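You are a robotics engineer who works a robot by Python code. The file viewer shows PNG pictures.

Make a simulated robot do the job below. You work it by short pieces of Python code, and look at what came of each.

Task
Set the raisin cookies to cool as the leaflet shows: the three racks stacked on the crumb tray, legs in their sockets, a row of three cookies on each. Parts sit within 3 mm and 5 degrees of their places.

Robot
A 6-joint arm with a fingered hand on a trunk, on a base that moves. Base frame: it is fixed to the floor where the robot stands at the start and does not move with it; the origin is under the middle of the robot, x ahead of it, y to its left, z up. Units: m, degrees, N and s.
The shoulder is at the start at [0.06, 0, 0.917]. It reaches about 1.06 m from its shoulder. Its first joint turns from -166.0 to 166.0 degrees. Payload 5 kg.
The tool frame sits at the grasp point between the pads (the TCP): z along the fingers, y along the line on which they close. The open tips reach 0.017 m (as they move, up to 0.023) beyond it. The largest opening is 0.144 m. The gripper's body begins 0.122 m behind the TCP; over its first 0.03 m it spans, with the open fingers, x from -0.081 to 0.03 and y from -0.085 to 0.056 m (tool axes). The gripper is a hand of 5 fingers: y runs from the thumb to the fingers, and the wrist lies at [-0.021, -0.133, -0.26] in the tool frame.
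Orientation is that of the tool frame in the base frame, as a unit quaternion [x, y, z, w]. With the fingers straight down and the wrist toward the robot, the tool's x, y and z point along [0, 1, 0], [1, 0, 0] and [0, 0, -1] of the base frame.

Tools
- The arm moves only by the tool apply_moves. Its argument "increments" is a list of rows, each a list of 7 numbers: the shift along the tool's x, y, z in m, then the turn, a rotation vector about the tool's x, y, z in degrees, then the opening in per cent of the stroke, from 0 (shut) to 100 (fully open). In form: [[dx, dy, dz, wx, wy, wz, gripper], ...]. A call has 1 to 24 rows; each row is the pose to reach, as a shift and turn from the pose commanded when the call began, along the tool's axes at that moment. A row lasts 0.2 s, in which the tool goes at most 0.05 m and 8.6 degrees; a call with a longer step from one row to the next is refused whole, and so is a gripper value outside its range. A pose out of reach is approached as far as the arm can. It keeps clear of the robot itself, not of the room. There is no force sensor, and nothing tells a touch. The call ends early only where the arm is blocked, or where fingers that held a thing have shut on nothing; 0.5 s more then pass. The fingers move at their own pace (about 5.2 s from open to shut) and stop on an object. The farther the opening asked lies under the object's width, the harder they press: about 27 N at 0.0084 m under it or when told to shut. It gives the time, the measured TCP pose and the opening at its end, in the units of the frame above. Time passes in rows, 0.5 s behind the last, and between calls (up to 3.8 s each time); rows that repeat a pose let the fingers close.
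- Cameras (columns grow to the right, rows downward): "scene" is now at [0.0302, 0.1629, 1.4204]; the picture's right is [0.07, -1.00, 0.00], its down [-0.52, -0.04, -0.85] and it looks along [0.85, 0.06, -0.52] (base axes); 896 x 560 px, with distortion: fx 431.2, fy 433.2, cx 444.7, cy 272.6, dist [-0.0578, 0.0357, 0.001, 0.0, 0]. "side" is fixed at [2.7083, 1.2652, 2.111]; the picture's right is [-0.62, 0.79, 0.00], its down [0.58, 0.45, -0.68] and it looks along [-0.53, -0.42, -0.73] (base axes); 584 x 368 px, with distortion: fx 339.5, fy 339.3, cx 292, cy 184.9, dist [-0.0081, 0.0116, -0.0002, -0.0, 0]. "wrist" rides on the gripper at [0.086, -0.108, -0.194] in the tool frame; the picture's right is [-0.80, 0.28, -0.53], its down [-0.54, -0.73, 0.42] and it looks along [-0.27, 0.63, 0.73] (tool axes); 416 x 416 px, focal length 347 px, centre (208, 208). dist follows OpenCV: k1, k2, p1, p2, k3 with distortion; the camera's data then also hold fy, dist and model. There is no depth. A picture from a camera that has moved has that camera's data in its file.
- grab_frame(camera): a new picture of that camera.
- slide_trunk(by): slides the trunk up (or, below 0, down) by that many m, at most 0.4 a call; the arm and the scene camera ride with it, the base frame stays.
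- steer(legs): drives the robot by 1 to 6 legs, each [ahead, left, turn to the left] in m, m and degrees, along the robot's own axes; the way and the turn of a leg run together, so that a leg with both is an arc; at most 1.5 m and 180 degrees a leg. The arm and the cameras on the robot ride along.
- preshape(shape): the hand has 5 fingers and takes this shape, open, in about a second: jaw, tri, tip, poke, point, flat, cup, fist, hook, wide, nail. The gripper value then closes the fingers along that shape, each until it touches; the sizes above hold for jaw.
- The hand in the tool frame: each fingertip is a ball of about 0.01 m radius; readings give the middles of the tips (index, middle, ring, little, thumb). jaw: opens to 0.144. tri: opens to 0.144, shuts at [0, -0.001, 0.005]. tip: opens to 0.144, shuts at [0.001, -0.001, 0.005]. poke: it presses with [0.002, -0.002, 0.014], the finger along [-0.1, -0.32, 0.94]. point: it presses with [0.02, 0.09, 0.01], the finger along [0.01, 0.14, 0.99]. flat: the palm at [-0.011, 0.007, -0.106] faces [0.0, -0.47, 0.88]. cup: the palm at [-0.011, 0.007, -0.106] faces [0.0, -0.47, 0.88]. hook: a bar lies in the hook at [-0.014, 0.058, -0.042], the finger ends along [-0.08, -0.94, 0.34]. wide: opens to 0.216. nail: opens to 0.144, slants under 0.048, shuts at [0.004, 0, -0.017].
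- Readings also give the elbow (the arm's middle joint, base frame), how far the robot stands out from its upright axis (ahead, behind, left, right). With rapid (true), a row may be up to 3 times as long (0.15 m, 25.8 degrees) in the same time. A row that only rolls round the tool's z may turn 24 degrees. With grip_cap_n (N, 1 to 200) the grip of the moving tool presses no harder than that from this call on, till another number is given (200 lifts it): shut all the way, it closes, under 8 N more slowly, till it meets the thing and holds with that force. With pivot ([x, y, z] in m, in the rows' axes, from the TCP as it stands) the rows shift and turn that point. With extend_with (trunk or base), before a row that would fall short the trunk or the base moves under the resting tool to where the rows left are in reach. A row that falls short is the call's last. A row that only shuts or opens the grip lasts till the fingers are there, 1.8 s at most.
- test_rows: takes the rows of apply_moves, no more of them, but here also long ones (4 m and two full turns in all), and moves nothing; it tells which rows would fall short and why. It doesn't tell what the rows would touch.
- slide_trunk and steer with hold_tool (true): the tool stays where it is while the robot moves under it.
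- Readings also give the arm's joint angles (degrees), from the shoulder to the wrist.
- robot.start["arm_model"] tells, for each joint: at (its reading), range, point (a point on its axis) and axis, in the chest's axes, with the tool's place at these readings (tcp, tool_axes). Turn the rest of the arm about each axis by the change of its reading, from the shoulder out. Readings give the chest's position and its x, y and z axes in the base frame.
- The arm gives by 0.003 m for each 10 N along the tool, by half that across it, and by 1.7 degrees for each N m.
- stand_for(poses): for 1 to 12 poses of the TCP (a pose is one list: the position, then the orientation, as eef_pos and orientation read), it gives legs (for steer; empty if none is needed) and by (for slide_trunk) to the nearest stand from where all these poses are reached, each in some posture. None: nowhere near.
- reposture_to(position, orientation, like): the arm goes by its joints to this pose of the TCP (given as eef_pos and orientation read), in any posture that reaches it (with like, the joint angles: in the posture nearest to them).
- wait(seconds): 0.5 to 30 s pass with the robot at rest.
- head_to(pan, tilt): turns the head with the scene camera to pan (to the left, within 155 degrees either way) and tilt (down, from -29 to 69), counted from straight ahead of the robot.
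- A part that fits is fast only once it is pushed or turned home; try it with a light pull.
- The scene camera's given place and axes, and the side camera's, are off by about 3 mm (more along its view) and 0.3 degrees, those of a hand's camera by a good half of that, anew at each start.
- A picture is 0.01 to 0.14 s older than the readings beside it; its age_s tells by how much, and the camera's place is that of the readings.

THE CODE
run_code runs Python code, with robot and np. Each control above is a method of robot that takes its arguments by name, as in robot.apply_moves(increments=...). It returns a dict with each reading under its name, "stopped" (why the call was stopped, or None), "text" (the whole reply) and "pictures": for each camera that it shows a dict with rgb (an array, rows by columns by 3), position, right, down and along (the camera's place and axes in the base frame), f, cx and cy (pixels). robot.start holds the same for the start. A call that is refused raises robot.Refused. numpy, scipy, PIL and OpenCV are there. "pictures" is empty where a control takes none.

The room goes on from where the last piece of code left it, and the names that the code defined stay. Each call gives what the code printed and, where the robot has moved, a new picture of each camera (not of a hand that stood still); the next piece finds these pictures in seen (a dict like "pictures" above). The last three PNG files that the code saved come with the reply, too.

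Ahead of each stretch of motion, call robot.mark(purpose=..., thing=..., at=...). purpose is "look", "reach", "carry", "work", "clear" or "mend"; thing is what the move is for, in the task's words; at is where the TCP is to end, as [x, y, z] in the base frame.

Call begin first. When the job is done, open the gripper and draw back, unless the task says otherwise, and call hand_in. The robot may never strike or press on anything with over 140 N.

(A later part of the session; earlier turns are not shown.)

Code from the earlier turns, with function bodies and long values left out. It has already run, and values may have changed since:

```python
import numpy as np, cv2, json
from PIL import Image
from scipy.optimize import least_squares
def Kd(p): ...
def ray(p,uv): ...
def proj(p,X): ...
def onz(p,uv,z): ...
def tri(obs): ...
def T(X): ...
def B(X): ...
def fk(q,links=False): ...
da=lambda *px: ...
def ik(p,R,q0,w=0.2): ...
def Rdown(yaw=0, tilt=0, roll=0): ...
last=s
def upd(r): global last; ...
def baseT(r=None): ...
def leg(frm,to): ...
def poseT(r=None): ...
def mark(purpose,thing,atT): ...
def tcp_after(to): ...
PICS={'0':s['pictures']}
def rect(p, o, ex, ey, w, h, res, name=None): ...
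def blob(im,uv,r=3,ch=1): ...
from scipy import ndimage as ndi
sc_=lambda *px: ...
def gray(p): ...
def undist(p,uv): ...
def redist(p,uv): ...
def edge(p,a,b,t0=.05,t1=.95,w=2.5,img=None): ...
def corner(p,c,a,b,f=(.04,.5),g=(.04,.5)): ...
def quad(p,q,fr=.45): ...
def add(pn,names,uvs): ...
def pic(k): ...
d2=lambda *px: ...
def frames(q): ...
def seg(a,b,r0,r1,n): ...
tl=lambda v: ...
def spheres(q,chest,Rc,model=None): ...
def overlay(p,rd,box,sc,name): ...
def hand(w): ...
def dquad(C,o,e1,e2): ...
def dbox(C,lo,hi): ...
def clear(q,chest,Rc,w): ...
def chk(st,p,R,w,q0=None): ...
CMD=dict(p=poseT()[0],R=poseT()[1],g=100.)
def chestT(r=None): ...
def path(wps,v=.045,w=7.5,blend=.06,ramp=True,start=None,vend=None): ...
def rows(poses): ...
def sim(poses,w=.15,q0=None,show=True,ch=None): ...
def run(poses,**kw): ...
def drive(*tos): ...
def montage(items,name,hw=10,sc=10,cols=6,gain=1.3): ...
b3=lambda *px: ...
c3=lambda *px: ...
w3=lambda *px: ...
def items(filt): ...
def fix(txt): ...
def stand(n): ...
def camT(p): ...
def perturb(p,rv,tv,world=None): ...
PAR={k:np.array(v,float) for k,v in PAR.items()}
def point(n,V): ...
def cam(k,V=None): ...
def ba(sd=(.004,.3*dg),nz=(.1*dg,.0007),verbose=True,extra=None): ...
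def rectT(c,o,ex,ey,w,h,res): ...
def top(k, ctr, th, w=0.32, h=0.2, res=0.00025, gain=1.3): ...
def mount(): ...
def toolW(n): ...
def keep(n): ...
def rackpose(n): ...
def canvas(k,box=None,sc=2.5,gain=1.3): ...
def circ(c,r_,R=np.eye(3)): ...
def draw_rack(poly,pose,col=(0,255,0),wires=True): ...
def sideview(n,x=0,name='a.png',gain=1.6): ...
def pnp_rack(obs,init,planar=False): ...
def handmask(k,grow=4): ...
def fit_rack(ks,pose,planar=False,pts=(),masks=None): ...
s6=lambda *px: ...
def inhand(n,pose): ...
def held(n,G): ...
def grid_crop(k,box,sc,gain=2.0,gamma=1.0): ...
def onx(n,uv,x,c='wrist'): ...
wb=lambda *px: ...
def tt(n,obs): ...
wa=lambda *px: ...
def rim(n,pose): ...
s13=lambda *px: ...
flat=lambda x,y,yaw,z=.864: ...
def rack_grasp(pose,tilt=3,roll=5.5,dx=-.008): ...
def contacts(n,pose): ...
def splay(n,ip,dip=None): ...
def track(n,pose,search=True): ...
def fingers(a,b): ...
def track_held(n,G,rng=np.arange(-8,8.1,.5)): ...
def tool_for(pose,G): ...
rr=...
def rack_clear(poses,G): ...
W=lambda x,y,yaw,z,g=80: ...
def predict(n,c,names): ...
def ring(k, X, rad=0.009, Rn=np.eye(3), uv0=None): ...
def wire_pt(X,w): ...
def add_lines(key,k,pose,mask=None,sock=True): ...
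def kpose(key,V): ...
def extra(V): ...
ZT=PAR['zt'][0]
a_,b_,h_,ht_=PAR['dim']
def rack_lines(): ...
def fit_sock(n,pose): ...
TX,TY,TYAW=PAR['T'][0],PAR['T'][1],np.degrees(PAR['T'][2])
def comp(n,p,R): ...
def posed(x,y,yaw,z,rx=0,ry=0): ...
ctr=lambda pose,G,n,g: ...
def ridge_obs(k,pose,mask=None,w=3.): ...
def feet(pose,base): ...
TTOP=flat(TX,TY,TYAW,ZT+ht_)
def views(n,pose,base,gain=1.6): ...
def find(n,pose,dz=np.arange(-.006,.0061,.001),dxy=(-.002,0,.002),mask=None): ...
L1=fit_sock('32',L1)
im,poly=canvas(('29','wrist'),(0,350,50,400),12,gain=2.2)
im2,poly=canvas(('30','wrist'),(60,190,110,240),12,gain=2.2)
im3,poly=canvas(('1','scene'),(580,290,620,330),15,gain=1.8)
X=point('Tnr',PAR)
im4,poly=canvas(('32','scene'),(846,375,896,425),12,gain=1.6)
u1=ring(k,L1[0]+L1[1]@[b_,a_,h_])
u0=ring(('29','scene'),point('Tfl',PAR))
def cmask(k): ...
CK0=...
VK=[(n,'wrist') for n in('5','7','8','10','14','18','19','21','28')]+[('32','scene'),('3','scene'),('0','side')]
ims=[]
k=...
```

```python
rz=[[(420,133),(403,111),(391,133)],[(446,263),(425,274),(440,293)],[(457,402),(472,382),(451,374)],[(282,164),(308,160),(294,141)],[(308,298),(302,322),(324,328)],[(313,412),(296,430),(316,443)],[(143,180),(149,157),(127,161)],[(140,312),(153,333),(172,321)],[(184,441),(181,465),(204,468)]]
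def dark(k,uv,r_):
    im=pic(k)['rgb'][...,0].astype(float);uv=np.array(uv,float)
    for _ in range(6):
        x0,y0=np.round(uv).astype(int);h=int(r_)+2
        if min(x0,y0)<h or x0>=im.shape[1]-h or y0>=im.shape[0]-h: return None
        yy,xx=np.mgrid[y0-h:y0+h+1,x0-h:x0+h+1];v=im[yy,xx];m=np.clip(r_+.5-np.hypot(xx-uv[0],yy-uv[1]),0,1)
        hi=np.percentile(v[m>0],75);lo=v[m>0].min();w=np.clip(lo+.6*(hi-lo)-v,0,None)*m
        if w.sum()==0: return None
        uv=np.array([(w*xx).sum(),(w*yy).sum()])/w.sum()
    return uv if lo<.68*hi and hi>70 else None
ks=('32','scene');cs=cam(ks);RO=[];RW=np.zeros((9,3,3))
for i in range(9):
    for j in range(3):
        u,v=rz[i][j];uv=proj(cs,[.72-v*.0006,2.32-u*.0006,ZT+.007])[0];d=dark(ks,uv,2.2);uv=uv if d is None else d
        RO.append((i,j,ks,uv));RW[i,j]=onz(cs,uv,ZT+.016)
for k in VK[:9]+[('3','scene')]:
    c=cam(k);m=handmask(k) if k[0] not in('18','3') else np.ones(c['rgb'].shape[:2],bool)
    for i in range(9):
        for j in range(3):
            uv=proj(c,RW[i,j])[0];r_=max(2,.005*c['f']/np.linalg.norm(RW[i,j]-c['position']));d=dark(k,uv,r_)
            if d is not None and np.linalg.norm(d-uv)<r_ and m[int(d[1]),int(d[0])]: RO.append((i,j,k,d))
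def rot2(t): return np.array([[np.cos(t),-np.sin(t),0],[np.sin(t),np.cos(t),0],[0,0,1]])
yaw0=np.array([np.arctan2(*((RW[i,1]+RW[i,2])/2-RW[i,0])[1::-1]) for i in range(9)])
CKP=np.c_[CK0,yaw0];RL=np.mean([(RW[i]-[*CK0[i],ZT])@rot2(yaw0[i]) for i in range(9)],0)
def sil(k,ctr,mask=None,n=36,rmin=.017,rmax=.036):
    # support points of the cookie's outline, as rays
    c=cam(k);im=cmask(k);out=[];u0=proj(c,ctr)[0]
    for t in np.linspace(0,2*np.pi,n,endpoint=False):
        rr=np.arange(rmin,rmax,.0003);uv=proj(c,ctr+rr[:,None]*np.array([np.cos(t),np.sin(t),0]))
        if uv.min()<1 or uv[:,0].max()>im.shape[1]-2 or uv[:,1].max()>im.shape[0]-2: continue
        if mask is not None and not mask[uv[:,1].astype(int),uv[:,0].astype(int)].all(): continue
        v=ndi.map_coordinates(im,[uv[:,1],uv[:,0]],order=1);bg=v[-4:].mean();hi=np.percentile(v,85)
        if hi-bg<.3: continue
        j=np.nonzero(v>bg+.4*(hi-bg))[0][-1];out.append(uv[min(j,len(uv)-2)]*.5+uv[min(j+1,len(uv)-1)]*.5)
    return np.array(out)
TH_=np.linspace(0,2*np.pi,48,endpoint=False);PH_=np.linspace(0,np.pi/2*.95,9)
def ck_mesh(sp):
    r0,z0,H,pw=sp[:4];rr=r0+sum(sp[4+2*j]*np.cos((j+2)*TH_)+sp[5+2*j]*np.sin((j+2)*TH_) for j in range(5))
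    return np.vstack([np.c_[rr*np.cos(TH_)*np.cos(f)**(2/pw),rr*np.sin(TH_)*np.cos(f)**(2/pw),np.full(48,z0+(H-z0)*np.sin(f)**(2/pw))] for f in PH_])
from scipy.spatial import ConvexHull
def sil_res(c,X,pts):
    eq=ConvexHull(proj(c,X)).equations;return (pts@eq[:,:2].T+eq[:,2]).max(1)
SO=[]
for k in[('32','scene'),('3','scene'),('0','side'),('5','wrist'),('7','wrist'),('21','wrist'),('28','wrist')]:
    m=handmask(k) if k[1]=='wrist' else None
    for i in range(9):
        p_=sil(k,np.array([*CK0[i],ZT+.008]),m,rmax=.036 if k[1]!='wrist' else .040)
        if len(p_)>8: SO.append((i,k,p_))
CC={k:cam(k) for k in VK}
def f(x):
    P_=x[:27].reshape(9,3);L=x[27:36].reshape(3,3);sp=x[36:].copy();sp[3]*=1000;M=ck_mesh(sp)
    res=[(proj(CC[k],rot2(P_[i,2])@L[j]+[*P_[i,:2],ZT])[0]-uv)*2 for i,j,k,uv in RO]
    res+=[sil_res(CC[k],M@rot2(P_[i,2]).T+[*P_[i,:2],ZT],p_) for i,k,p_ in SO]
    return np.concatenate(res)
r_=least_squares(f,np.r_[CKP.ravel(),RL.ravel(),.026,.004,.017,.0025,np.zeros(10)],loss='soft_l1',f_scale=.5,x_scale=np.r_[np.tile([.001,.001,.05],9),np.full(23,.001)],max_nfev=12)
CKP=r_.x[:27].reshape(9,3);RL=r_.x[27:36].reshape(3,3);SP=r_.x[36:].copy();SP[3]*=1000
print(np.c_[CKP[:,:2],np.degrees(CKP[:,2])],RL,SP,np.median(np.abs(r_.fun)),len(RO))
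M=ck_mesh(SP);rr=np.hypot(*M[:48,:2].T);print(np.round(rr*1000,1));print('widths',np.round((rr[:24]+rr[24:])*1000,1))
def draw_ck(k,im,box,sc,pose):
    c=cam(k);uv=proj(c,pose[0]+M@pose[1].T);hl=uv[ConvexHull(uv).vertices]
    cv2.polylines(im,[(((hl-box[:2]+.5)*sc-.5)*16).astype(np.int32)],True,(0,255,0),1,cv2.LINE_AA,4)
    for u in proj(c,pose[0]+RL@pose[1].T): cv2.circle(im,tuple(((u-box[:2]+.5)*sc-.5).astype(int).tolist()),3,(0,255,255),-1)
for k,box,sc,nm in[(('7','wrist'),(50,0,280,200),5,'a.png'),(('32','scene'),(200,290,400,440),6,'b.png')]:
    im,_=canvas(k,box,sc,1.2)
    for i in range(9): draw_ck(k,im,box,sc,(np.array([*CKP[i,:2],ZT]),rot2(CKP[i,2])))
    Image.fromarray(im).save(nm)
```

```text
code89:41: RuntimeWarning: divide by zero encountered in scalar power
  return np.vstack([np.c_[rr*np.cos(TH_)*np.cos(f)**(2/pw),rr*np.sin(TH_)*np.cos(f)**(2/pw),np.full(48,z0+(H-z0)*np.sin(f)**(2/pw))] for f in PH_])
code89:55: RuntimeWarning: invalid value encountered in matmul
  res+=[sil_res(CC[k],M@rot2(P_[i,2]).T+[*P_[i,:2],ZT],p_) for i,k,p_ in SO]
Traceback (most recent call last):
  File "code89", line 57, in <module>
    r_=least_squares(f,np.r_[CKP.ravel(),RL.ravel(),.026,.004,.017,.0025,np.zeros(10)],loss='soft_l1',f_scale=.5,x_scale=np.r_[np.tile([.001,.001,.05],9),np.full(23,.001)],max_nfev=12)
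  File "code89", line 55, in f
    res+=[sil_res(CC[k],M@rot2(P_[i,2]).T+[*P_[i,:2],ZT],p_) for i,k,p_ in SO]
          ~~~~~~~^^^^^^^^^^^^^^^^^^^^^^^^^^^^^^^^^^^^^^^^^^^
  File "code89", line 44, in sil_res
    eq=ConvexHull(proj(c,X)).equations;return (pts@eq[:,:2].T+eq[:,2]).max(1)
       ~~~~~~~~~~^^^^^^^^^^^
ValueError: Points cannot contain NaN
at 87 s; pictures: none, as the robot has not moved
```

```python
import inspect
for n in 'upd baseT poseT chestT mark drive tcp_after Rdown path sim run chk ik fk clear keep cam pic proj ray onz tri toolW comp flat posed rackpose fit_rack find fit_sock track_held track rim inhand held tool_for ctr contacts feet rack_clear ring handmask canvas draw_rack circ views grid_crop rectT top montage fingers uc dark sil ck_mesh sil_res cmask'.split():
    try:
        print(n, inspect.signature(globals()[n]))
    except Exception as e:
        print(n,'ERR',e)
print(last.keys())
print(last['text'])
print(CMD)
from PIL import Image
Image.fromarray(pic(('32','scene'))['rgb'] if isinstance(pic(('32','scene')),dict) else pic(('32','scene'))).save('s.png')
```

```text
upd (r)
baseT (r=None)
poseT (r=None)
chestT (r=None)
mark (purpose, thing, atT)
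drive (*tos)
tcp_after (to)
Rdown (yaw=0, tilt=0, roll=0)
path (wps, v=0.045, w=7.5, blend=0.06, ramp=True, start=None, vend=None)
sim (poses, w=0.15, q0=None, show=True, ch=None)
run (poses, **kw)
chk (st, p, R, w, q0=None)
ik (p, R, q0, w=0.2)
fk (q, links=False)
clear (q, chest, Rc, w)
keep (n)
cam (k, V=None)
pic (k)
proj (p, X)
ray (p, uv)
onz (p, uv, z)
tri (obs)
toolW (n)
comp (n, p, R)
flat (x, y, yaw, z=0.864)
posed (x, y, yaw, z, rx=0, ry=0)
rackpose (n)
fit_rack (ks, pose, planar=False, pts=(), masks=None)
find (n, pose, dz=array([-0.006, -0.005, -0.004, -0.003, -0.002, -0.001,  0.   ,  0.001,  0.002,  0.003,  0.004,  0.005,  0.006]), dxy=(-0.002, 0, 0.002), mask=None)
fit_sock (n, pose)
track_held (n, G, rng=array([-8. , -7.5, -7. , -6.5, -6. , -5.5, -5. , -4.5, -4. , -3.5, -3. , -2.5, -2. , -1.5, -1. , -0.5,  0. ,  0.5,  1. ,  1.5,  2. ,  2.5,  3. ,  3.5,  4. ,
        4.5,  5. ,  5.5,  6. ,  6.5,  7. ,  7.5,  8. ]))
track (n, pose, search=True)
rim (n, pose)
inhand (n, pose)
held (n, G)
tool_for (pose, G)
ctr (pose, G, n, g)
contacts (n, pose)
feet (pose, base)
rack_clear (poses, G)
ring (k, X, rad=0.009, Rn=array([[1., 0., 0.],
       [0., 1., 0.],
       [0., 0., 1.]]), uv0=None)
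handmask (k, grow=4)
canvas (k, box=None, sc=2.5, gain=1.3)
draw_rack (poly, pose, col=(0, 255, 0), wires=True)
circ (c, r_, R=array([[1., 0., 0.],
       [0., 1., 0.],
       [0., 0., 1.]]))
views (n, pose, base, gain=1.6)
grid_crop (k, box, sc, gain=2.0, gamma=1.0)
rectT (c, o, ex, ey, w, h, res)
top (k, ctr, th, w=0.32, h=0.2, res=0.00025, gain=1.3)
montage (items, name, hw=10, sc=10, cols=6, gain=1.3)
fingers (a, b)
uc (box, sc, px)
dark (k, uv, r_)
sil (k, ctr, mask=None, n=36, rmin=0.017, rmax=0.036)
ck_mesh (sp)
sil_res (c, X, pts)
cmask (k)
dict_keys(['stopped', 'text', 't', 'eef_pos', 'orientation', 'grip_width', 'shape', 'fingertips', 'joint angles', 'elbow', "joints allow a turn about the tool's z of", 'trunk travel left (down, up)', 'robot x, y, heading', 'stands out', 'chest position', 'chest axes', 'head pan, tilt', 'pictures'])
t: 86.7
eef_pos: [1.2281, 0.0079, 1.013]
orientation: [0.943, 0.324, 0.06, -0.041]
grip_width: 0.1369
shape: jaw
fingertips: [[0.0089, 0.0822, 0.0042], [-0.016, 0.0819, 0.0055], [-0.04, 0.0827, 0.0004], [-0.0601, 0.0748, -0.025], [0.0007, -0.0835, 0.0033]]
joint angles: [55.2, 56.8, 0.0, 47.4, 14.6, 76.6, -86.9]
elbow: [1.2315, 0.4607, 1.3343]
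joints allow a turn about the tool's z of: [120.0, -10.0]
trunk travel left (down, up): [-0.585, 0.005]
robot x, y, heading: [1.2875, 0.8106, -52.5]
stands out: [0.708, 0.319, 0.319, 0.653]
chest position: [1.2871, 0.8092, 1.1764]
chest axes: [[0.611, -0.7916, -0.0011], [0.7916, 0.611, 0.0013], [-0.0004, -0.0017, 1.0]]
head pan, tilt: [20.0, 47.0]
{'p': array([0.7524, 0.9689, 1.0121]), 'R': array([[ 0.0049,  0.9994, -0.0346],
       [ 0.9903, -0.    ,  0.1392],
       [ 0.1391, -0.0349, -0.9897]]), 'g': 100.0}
at 87 s; pictures: s.png
```

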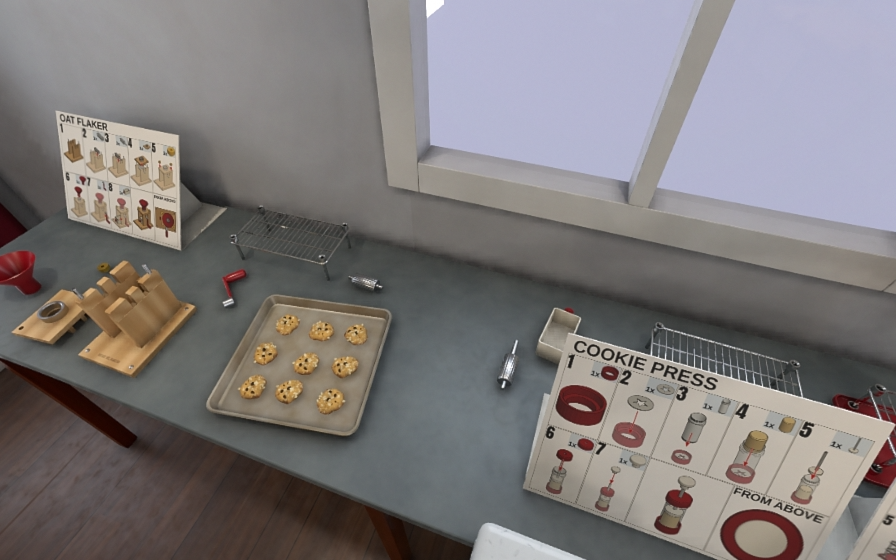

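```python
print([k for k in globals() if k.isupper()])
print(VK)
print(RL, CKP)
print(type(RO), type(SO), CC if len(str(CC))<500 else type(CC))
im=Image.fromarray(pic(('32','scene'))['rgb'] if isinstance(pic(('32','scene')),dict) else pic(('32','scene')))
im.crop((200,285,400,440)).resize((1200,930),Image.BICUBIC).save('a.png')
```

```text
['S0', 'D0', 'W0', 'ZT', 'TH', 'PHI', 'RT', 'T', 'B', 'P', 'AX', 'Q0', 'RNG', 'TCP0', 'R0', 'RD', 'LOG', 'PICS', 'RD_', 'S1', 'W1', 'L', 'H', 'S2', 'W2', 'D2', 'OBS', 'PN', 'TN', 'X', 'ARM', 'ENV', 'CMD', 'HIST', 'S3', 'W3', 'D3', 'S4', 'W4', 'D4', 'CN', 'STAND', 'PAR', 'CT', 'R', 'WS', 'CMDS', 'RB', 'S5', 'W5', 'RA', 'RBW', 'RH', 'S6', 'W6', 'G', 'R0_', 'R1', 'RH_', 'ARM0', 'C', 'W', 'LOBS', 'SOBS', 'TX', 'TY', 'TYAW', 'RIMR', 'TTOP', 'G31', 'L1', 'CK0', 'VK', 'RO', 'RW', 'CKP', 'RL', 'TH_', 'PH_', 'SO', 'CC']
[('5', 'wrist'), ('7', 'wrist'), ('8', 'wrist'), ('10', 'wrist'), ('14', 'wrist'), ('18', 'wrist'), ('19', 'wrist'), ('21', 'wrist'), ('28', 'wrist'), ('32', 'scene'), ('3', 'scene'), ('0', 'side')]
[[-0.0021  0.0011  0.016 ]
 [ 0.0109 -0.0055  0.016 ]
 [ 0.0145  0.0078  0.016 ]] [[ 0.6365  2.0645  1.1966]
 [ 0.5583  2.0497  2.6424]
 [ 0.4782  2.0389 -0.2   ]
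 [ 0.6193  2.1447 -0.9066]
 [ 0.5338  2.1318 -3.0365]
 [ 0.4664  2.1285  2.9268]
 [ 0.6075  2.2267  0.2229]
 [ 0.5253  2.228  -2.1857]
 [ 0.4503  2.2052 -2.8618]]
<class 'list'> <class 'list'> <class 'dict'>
at 87 s; pictures: a.png
```

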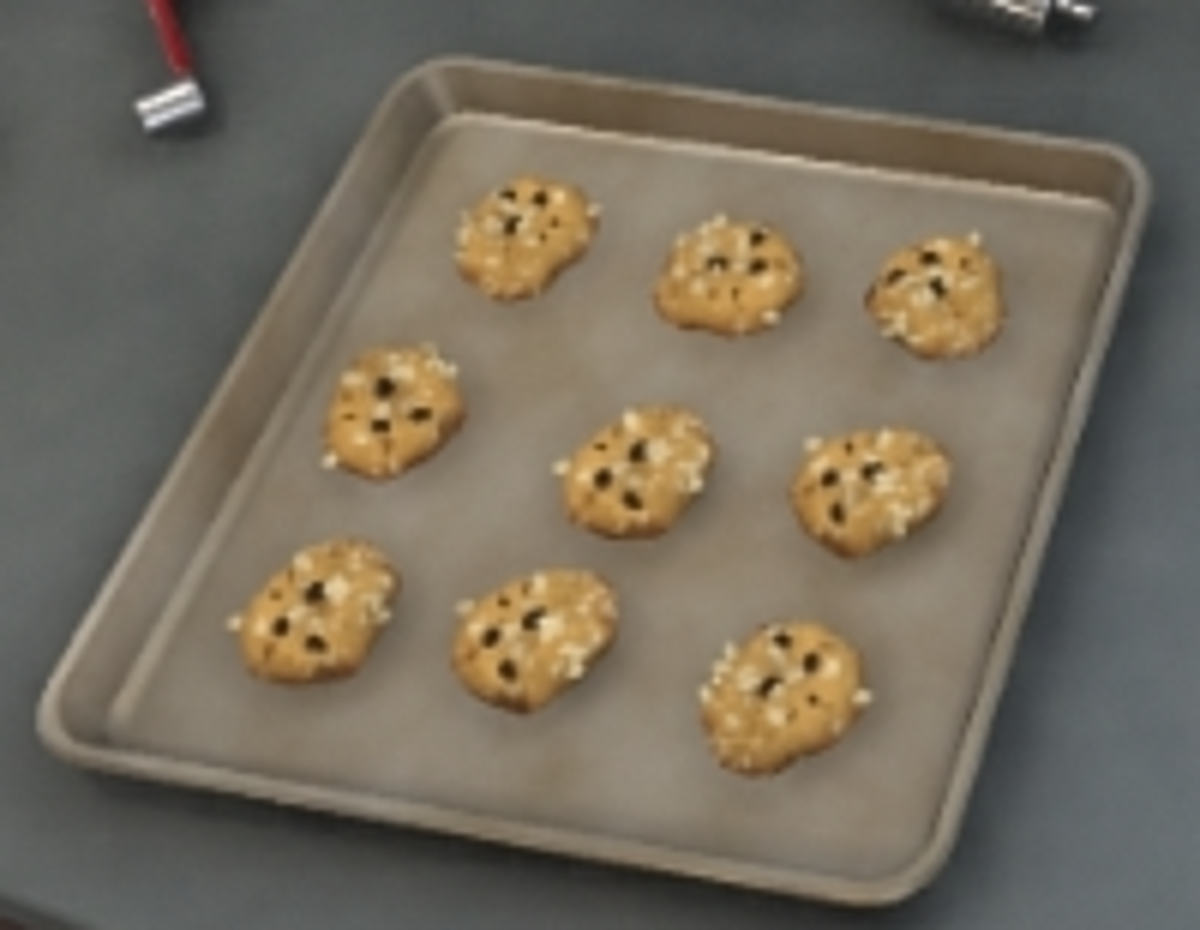

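```python
print(list(PICS.keys()))
def rgb(k):
    p=pic(k); return p['rgb'] if isinstance(p,dict) else p
ims=[]
for n in PICS:
    for c in PICS[n]:
        if c=='wrist': ims.append((n,rgb((n,c))))
print([n for n,_ in ims])
from PIL import ImageDraw
cols=7; rows=(len(ims)+cols-1)//cols
M_=Image.new('RGB',(cols*240,rows*240))
for i,(n,a) in enumerate(ims):
    t_=Image.fromarray(a).resize((240,240)); ImageDraw.Draw(t_).text((3,3),n,fill=(255,255,0)); M_.paste(t_,((i%cols)*240,(i//cols)*240))
M_.save('a.png')
Image.fromarray(rgb(('2','scene'))).save('b.png')
```

```text
['0', '1', '2', '3', '4', '5', '6', '7', '8', '9', '10', '11', '12', '13', '14', '15', '16', '17', '18', '19', '20', '21', '22', '23', '24', '25', '26', '27', '28', '29', '30', '31', '32']
['0', '1', '2', '3', '4', '5', '6', '7', '8', '9', '10', '11', '12', '13', '14', '15', '16', '17', '18', '19', '20', '21', '22', '23', '24', '25', '26', '27', '28', '29', '30', '31', '32']
at 87 s; pictures: a.png, b.png
```

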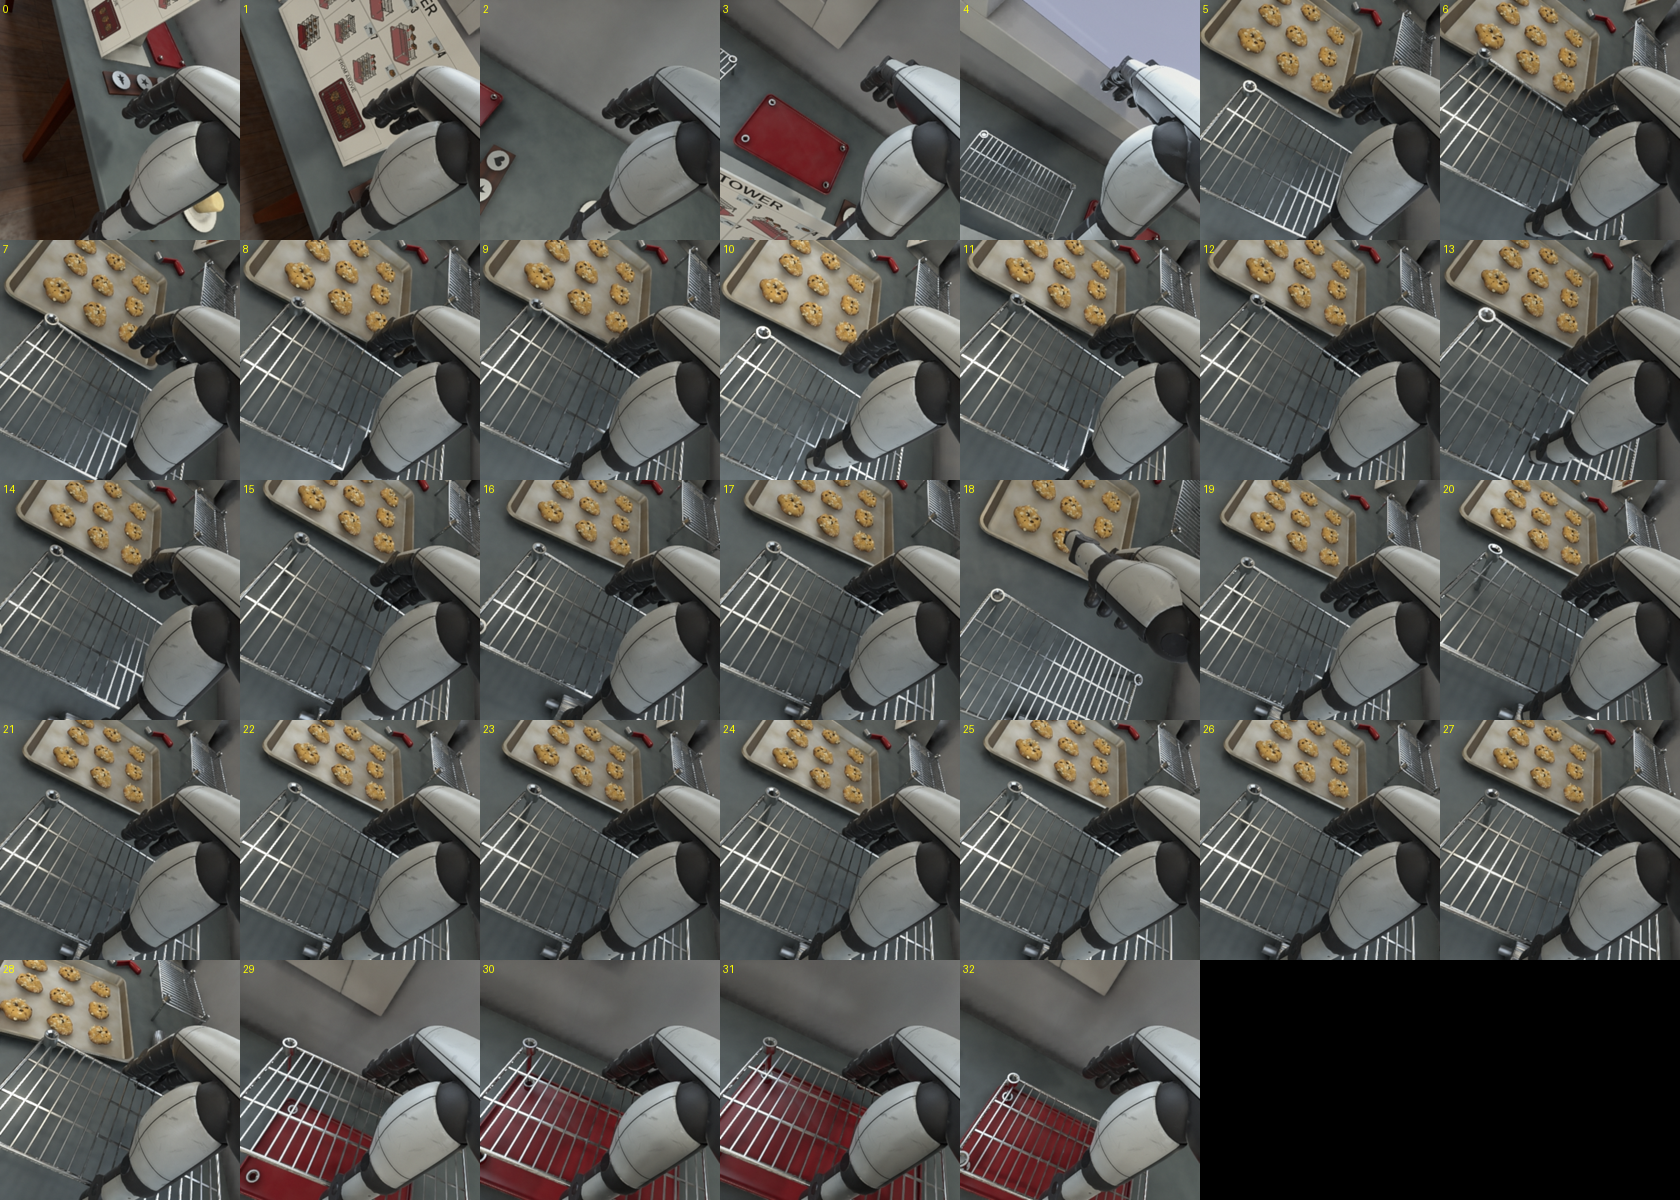

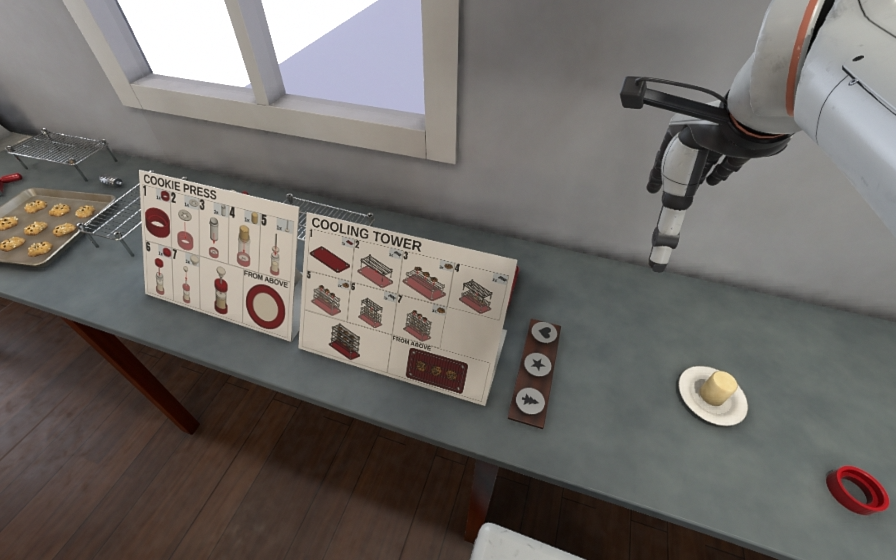

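```python
a=rgb(('1','wrist'))
Image.fromarray(np.clip(a*1.6,0,255).astype(np.uint8)).crop((115,120,235,260)).resize((960,1120),Image.BICUBIC).save('a.png')
a=rgb(('1','scene'))
Image.fromarray(a).save('b.png')
Image.fromarray(np.clip(rgb(('28','wrist'))*1.2,0,255).astype(np.uint8)).crop((0,0,240,170)).resize((1440,1020),Image.BICUBIC).save('c.png')
```

```text
at 87 s; pictures: a.png, b.png, c.png
```

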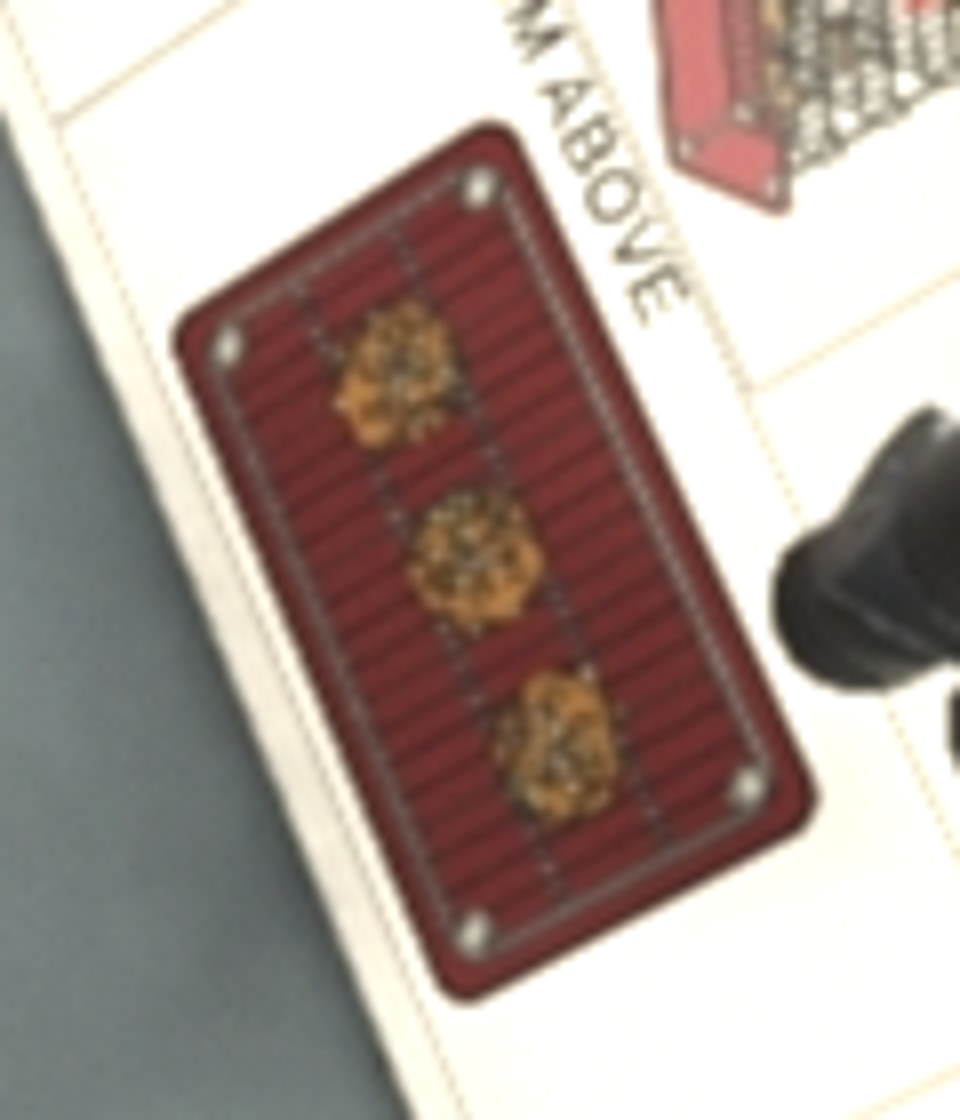

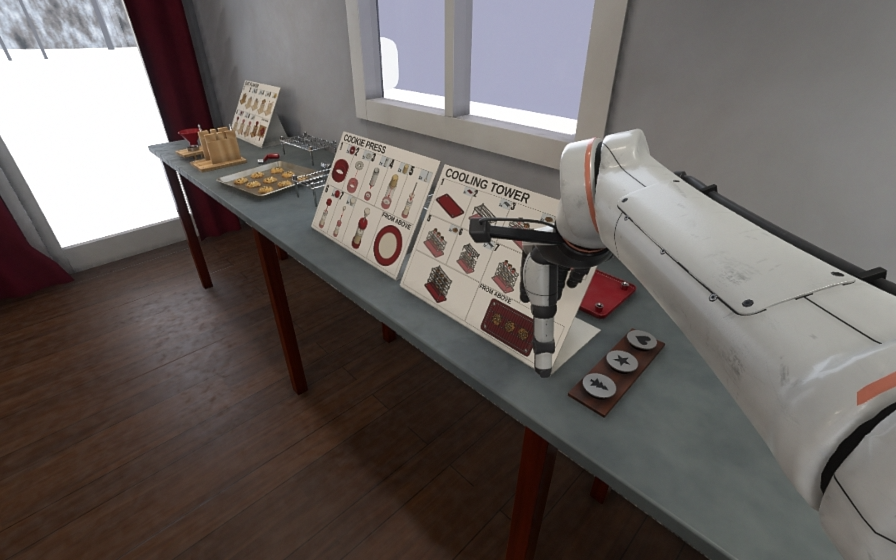

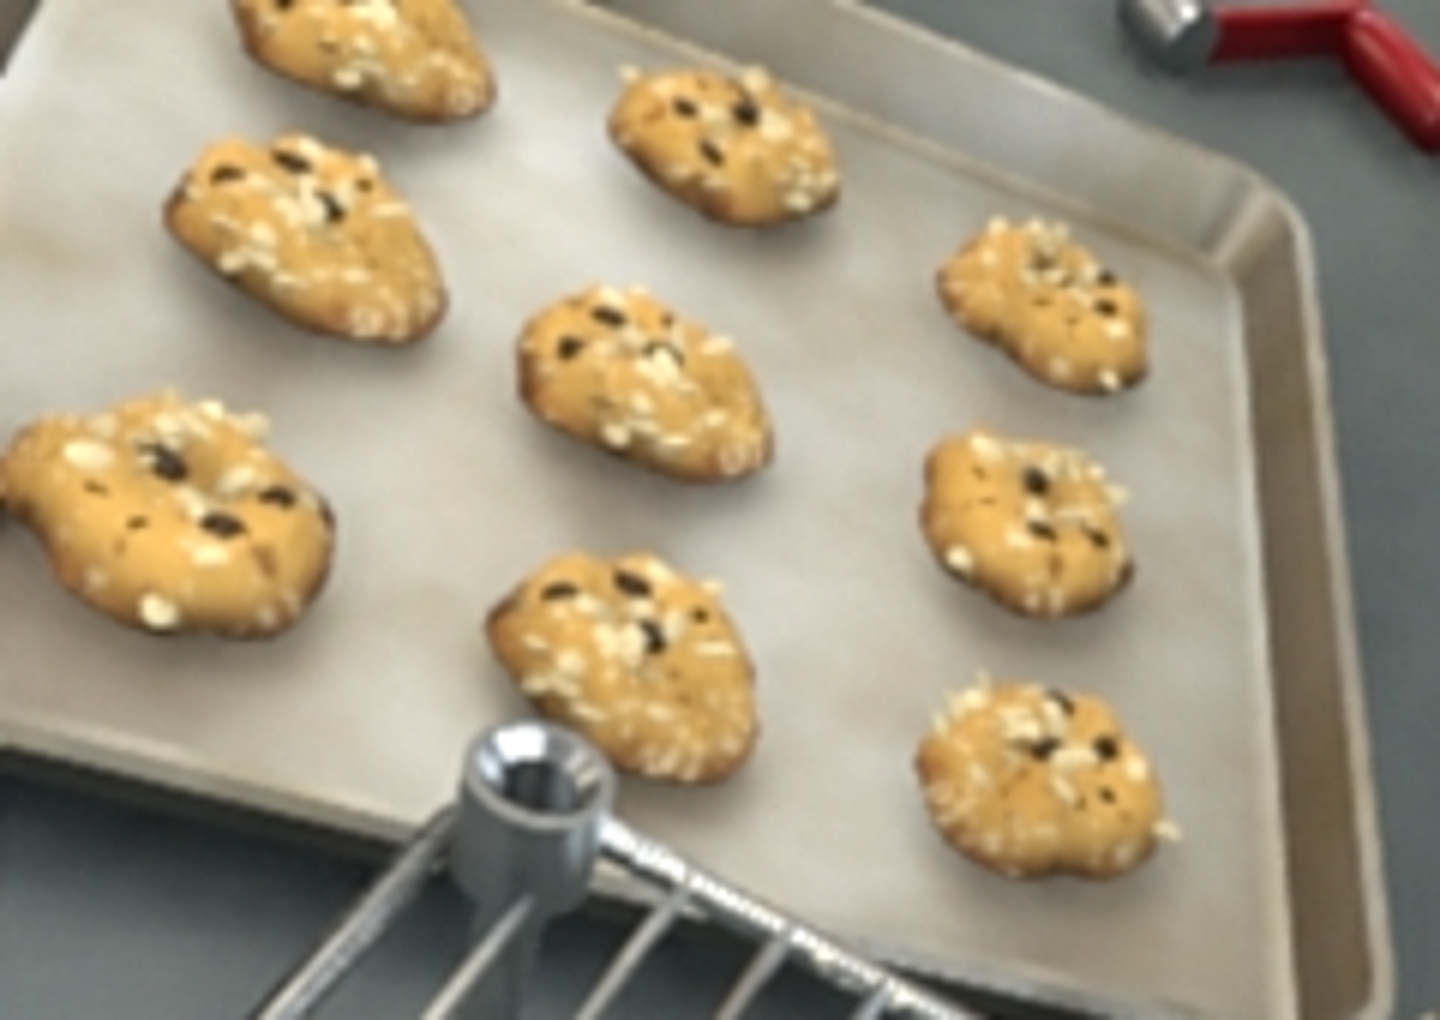

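```python
print(len(RO),RO[:2]); print(len(SO)); print(SO[0][:2], np.shape(SO[0][2]) if len(SO[0])>2 else None)
print([(s[0],s[1],len(s[2])) for s in SO])
print(TH_.shape,PH_.shape,PH_)
import dis
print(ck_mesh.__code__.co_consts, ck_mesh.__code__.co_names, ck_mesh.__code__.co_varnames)
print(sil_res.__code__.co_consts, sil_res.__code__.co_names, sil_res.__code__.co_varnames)
print(cam(('28','wrist')).keys())
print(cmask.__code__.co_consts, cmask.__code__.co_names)
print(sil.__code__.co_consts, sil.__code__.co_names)
```

```text
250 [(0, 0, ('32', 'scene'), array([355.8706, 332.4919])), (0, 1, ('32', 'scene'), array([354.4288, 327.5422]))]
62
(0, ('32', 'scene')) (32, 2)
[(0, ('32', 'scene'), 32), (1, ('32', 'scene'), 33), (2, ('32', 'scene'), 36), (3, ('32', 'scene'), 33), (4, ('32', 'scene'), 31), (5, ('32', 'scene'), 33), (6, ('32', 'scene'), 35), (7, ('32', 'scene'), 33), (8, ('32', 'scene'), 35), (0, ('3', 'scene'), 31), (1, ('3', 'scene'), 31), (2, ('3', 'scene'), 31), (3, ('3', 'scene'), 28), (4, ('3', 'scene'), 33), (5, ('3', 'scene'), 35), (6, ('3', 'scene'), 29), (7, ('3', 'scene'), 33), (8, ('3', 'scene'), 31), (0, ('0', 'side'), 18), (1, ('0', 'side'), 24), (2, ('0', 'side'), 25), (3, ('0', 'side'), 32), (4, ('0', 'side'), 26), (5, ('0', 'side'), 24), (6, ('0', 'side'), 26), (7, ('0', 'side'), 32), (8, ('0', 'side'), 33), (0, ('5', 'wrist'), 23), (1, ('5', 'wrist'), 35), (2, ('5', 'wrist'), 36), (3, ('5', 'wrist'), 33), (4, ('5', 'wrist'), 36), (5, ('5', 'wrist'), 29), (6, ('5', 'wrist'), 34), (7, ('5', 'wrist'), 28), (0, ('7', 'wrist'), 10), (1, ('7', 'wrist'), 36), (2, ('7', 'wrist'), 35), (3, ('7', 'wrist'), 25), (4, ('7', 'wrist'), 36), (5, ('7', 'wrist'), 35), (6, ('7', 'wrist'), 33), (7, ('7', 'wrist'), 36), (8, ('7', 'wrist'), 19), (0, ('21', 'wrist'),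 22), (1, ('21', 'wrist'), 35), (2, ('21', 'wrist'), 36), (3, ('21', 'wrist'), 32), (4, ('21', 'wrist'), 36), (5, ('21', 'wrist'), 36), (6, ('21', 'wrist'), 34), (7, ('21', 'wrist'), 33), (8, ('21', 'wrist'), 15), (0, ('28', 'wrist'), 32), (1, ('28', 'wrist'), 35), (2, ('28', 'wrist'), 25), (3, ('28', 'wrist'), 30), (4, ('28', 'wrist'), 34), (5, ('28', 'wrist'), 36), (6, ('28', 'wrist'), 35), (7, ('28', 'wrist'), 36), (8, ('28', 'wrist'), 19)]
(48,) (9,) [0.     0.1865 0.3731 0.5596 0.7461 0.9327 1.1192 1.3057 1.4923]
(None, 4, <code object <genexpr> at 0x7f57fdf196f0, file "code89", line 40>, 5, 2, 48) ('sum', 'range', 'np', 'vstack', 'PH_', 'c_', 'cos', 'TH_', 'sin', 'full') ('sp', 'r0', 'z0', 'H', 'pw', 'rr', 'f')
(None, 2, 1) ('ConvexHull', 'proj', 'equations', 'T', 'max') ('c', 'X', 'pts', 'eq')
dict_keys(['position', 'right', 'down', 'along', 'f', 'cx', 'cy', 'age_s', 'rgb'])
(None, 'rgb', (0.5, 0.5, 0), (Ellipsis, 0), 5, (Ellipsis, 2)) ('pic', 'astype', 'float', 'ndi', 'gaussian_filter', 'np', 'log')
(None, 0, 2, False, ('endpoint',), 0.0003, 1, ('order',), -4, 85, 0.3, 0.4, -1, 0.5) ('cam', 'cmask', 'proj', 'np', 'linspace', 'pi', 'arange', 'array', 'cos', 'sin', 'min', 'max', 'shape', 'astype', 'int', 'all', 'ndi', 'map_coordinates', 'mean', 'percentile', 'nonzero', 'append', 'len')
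at 87 s; pictures: none, as the robot has not moved
```

```python
from scipy.optimize import least_squares
def rays(k,uv):
    c=cam(k); d=np.array([ray(c,u) for u in uv]); 
    return np.array(c['position']),d
print(ray(cam(('28','wrist')),np.array([100.,100.])))
NH=6
def rout(sp,th):
    r=np.full_like(th,sp[0])
    for j in range(2,NH+1):
        r=r+sp[3+2*(j-2)]*np.cos(j*th)+sp[4+2*(j-2)]*np.sin(j*th)
    return r
PHS=np.linspace(0,np.pi/2*0.97,14); PW=2.5
def prof(sp):
    return sp[1]+sp[2]*np.sin(PHS)**(2/PW), np.cos(PHS)**(2/PW)
def sres(sp,o,d):
    # o,d in cookie frame (origin on sheet ZS), returns radial miss
    zs,ss=prof(sp)
    t=(zs[None,:]-o[2])/d[:,2:3]
    x=o[0]+t*d[:,0:1]; y=o[1]+t*d[:,1:2]
    F=np.hypot(x,y)-rout(sp,np.arctan2(y,x))*ss[None,:]
    return F.min(1)
ZS=ZT+0.002
def Rz(a): return np.array([[np.cos(a),-np.sin(a),0],[np.sin(a),np.cos(a),0],[0,0,1]])
```

```text
[-0.1091  0.7482 -0.6544]
at 87 s; pictures: none, as the robot has not moved
```

```python
SOr=[(i,k)+rays(k,pts) for i,k,pts in SO]
ROr=[(i,j,k)+rays(k,[uv]) for i,j,k,uv in RO]
KS=sorted(set([s[1] for s in SOr]+[s[2] for s in ROr]))
nsp=3+2*(NH-1)
def unpack(x):
    sp=x[:nsp]*1e-3; RLx=x[nsp:nsp+9].reshape(3,3)*1e-3; cp=x[nsp+9:nsp+36].reshape(9,3)*[1e-3,1e-3,0.03]+CKP; off=x[nsp+36:].reshape(-1,3)*1e-3
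    return sp,RLx,cp,off
def f(x):
    sp,RLx,cp,off=unpack(x); out=[]
    for i,k,o,d in SOr:
        Rr=Rz(cp[i,2]); oo=(o+off[KS.index(k)]-[cp[i,0],cp[i,1],ZS])@Rr
        sig=np.linalg.norm(oo)/cam_f[k]*0.7+0.0003
        out.append(sres(sp,oo,d@Rr)/sig)
    for i,j,k,o,d in ROr:
        X_=Rz(cp[i,2])@RLx[j]+[cp[i,0],cp[i,1],ZS]-o-off[KS.index(k)]
        sig=np.linalg.norm(X_)/cam_f[k]*0.5+0.0003
        out.append(np.cross(X_,d[0])/sig)
    for k,o in zip(KS,off): out.append(o/(0.004 if k[1]=='side' else 0.001))
    return np.concatenate(out)
cam_f={k:cam(k)['f'] for k in KS}
x0=np.r_[[26,3,11],np.zeros(nsp-3),RL.ravel()*1e3,np.zeros(27),np.zeros(3*len(KS))]
s=least_squares(f,x0,loss='soft_l1',max_nfev=40)
SP,RLF,CKF,OFF=unpack(s.x)
print(SP*1e3,RLF*1e3,CKF,sep='\n'); print(np.sqrt(np.mean(s.fun**2)))
for k,o in zip(KS,OFF): print(k,o*1e3)
th=np.radians(np.arange(0,360,15.)); print(np.round(rout(SP,th)*1e3,1))
```

```text
[25.6185  0.3932 14.4832  1.0867 -1.0727 -0.7334  0.5285  0.1671  0.1431 -0.3884 -0.2973  0.0866 -0.0291]
[[-2.2593  1.1225 12.6514]
 [10.5842 -6.1235 11.244 ]
 [14.8506  7.578  10.5504]]
[[ 0.6378  2.066   1.1917]
 [ 0.5576  2.0516  2.576 ]
 [ 0.4781  2.041  -0.0458]
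 [ 0.6192  2.1445 -0.7529]
 [ 0.5356  2.1321 -3.0941]
 [ 0.4679  2.1314  2.854 ]
 [ 0.6092  2.229   0.3876]
 [ 0.5271  2.2307 -2.1018]
 [ 0.4501  2.2062 -2.9023]]
0.6640133582674095
('0', 'side') [-0.0236  1.168  -1.1348]
('10', 'wrist') [ 0.147  -0.3785  0.3227]
('14', 'wrist') [ 0.5925 -0.2936 -0.0302]
('18', 'wrist') [0.1695 0.0563 0.1287]
('19', 'wrist') [-0.7238  0.0242 -0.1946]
('21', 'wrist') [ 0.1777 -0.0848 -0.3973]
('28', 'wrist') [-0.2263 -0.3083  0.5787]
('3', 'scene') [ 0.0681  0.7301 -0.2036]
('32', 'scene') [-0.1924  0.7365  0.0673]
('5', 'wrist') [ 0.1584 -0.0304  0.1046]
('7', 'wrist') [-1.0412  0.1303  0.188 ]
('8', 'wrist') [ 0.5729 -0.4591  0.0597]
[25.8 25.7 25.9 25.8 24.8 23.8 23.8 24.9 25.8 26.3 26.8 27.8 28.1 26.7 24.5 23.  23.2 24.4 25.4 26.  26.4 26.7 26.8 26.4]
at 87 s; pictures: none, as the robot has not moved
```

```python
mark('reach','raisin cookie',[CKF[0,0],CKF[0,1],ZS+0.017])
r=robot.preshape(shape='tri'); upd(r); CMD['g']=100
print(r['text'])
```

```text
t: 88.4
eef_pos: [1.2269, 0.0092, 1.0143]
orientation: [0.943, 0.323, 0.061, -0.04]
grip_width: 0.1368
shape: tri
fingertips: [[0.013, 0.0817, 0.0036], [-0.0126, 0.0819, 0.0059], [-0.0357, -0.0102, -0.0752], [-0.0519, -0.0128, -0.0808], [0.0007, -0.0835, 0.0033]]
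joint angles: [55.3, 56.9, 0.0, 47.1, 14.6, 76.9, -86.9]
elbow: [1.2315, 0.4607, 1.3343]
trunk travel left (down, up): [-0.585, 0.005]
robot x, y, heading: [1.2875, 0.8106, -52.5]
stands out: [0.707, 0.319, 0.319, 0.654]
chest position: [1.287, 0.8091, 1.1765]
chest axes: [[0.6112, -0.7915, -0.001], [0.7915, 0.6112, 0.0014], [-0.0005, -0.0017, 1.0]]
head pan, tilt: [20.0, 47.0]
at 89 s; pictures: scene, wrist, side
```

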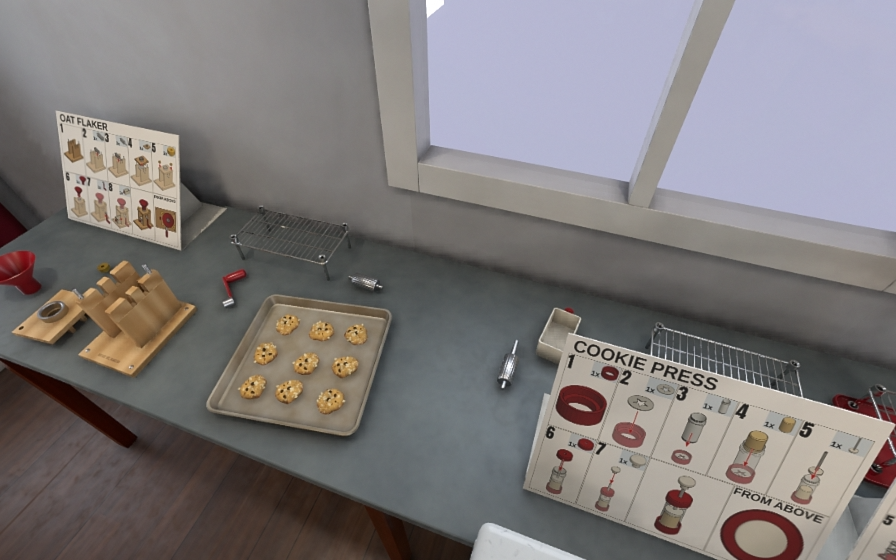

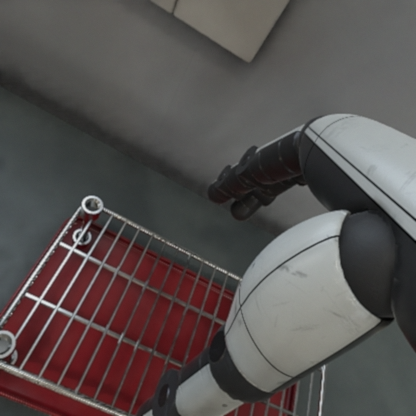

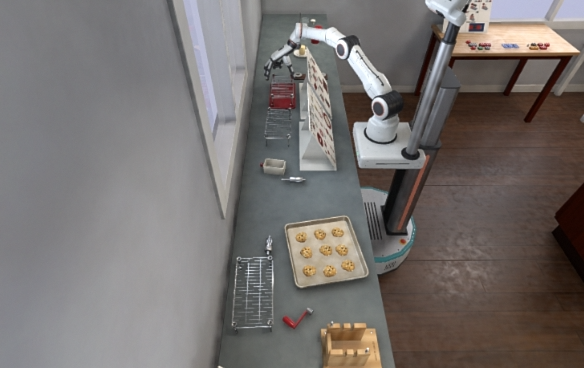

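```python
keep('33')
SHEET=np.array([(0.717,2.004),(0.429,1.947),(0.374,2.25),(0.657,2.308)])
LEFT=list(range(9))
def room(i,yaw,half=0.040,left=None):
    left=LEFT if left is None else left
    Rr=Rdown(yaw); c=CKF[i,:2]
    tips=[c+(Rr@np.array(t))[:2] for t in [(0.013,half,0),(-0.0126,half,0),(0,-half-0.002,0)]]
    m=1
    for t in tips:
        for j in left:
            if j==i: continue
            d=t-CKF[j,:2]; m=min(m,np.linalg.norm(d)-rout(SP,np.array([np.arctan2(d[1],d[0])-CKF[j,2]]))[0]-0.0095)
        for a in range(4):
            e=SHEET[(a+1)%4]-SHEET[a]; e=e/np.linalg.norm(e); d=t-SHEET[a]
            m=min(m,abs(e[0]*d[1]-e[1]*d[0])-0.010-0.010)
    return m
ys=list(range(-30,150,10))
print('   ',ys)
for i in range(9): print(i,[int(round(room(i,y)*1e3)) for y in ys])
print('local dir of thumb'); 
for i in range(9): print(i,[int((y+180-np.degrees(CKF[i,2]))%360) for y in ys])
print(L1)
print(chestT())
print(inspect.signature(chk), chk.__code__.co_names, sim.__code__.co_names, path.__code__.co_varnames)
```

```text
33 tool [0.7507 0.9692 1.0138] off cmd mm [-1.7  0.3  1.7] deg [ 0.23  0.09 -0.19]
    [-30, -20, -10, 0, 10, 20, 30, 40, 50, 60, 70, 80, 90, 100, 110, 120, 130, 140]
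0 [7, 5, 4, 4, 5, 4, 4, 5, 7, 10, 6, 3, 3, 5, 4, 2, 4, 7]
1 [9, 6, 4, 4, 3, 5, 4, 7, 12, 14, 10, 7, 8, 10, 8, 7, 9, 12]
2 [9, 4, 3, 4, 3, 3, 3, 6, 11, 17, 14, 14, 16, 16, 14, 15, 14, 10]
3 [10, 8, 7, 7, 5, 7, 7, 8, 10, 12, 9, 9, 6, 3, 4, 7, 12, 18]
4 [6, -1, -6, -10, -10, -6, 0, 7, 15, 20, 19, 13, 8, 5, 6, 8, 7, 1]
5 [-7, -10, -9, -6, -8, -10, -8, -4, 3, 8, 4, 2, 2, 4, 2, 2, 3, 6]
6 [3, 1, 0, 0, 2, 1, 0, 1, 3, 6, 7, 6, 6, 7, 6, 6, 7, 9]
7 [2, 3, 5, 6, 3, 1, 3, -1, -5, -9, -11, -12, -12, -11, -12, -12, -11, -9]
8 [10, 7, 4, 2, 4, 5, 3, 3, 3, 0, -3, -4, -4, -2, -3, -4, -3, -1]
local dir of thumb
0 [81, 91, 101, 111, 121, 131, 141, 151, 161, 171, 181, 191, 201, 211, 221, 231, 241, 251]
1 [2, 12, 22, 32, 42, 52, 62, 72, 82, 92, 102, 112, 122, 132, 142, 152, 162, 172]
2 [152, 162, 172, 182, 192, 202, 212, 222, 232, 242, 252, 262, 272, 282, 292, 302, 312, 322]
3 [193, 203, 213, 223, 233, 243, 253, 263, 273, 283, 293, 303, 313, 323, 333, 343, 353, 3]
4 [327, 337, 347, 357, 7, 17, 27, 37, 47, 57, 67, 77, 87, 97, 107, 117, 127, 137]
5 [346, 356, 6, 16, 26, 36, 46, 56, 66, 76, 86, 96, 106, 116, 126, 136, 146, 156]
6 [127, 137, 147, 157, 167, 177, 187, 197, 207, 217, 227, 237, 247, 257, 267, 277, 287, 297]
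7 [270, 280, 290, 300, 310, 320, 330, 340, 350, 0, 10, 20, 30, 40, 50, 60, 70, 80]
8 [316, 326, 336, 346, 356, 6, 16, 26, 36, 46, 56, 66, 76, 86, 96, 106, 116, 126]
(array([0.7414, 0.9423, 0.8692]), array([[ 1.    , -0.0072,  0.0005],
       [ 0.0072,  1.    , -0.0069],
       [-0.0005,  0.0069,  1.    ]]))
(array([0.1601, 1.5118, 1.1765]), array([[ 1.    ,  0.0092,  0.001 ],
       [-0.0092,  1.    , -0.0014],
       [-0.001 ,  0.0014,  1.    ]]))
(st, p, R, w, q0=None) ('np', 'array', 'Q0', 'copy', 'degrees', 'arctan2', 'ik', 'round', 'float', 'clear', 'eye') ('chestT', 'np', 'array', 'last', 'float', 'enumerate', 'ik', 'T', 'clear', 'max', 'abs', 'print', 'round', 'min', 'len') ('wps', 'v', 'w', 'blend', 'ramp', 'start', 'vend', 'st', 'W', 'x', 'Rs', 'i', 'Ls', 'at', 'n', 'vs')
at 89 s; pictures: none, as the robot has not moved
```

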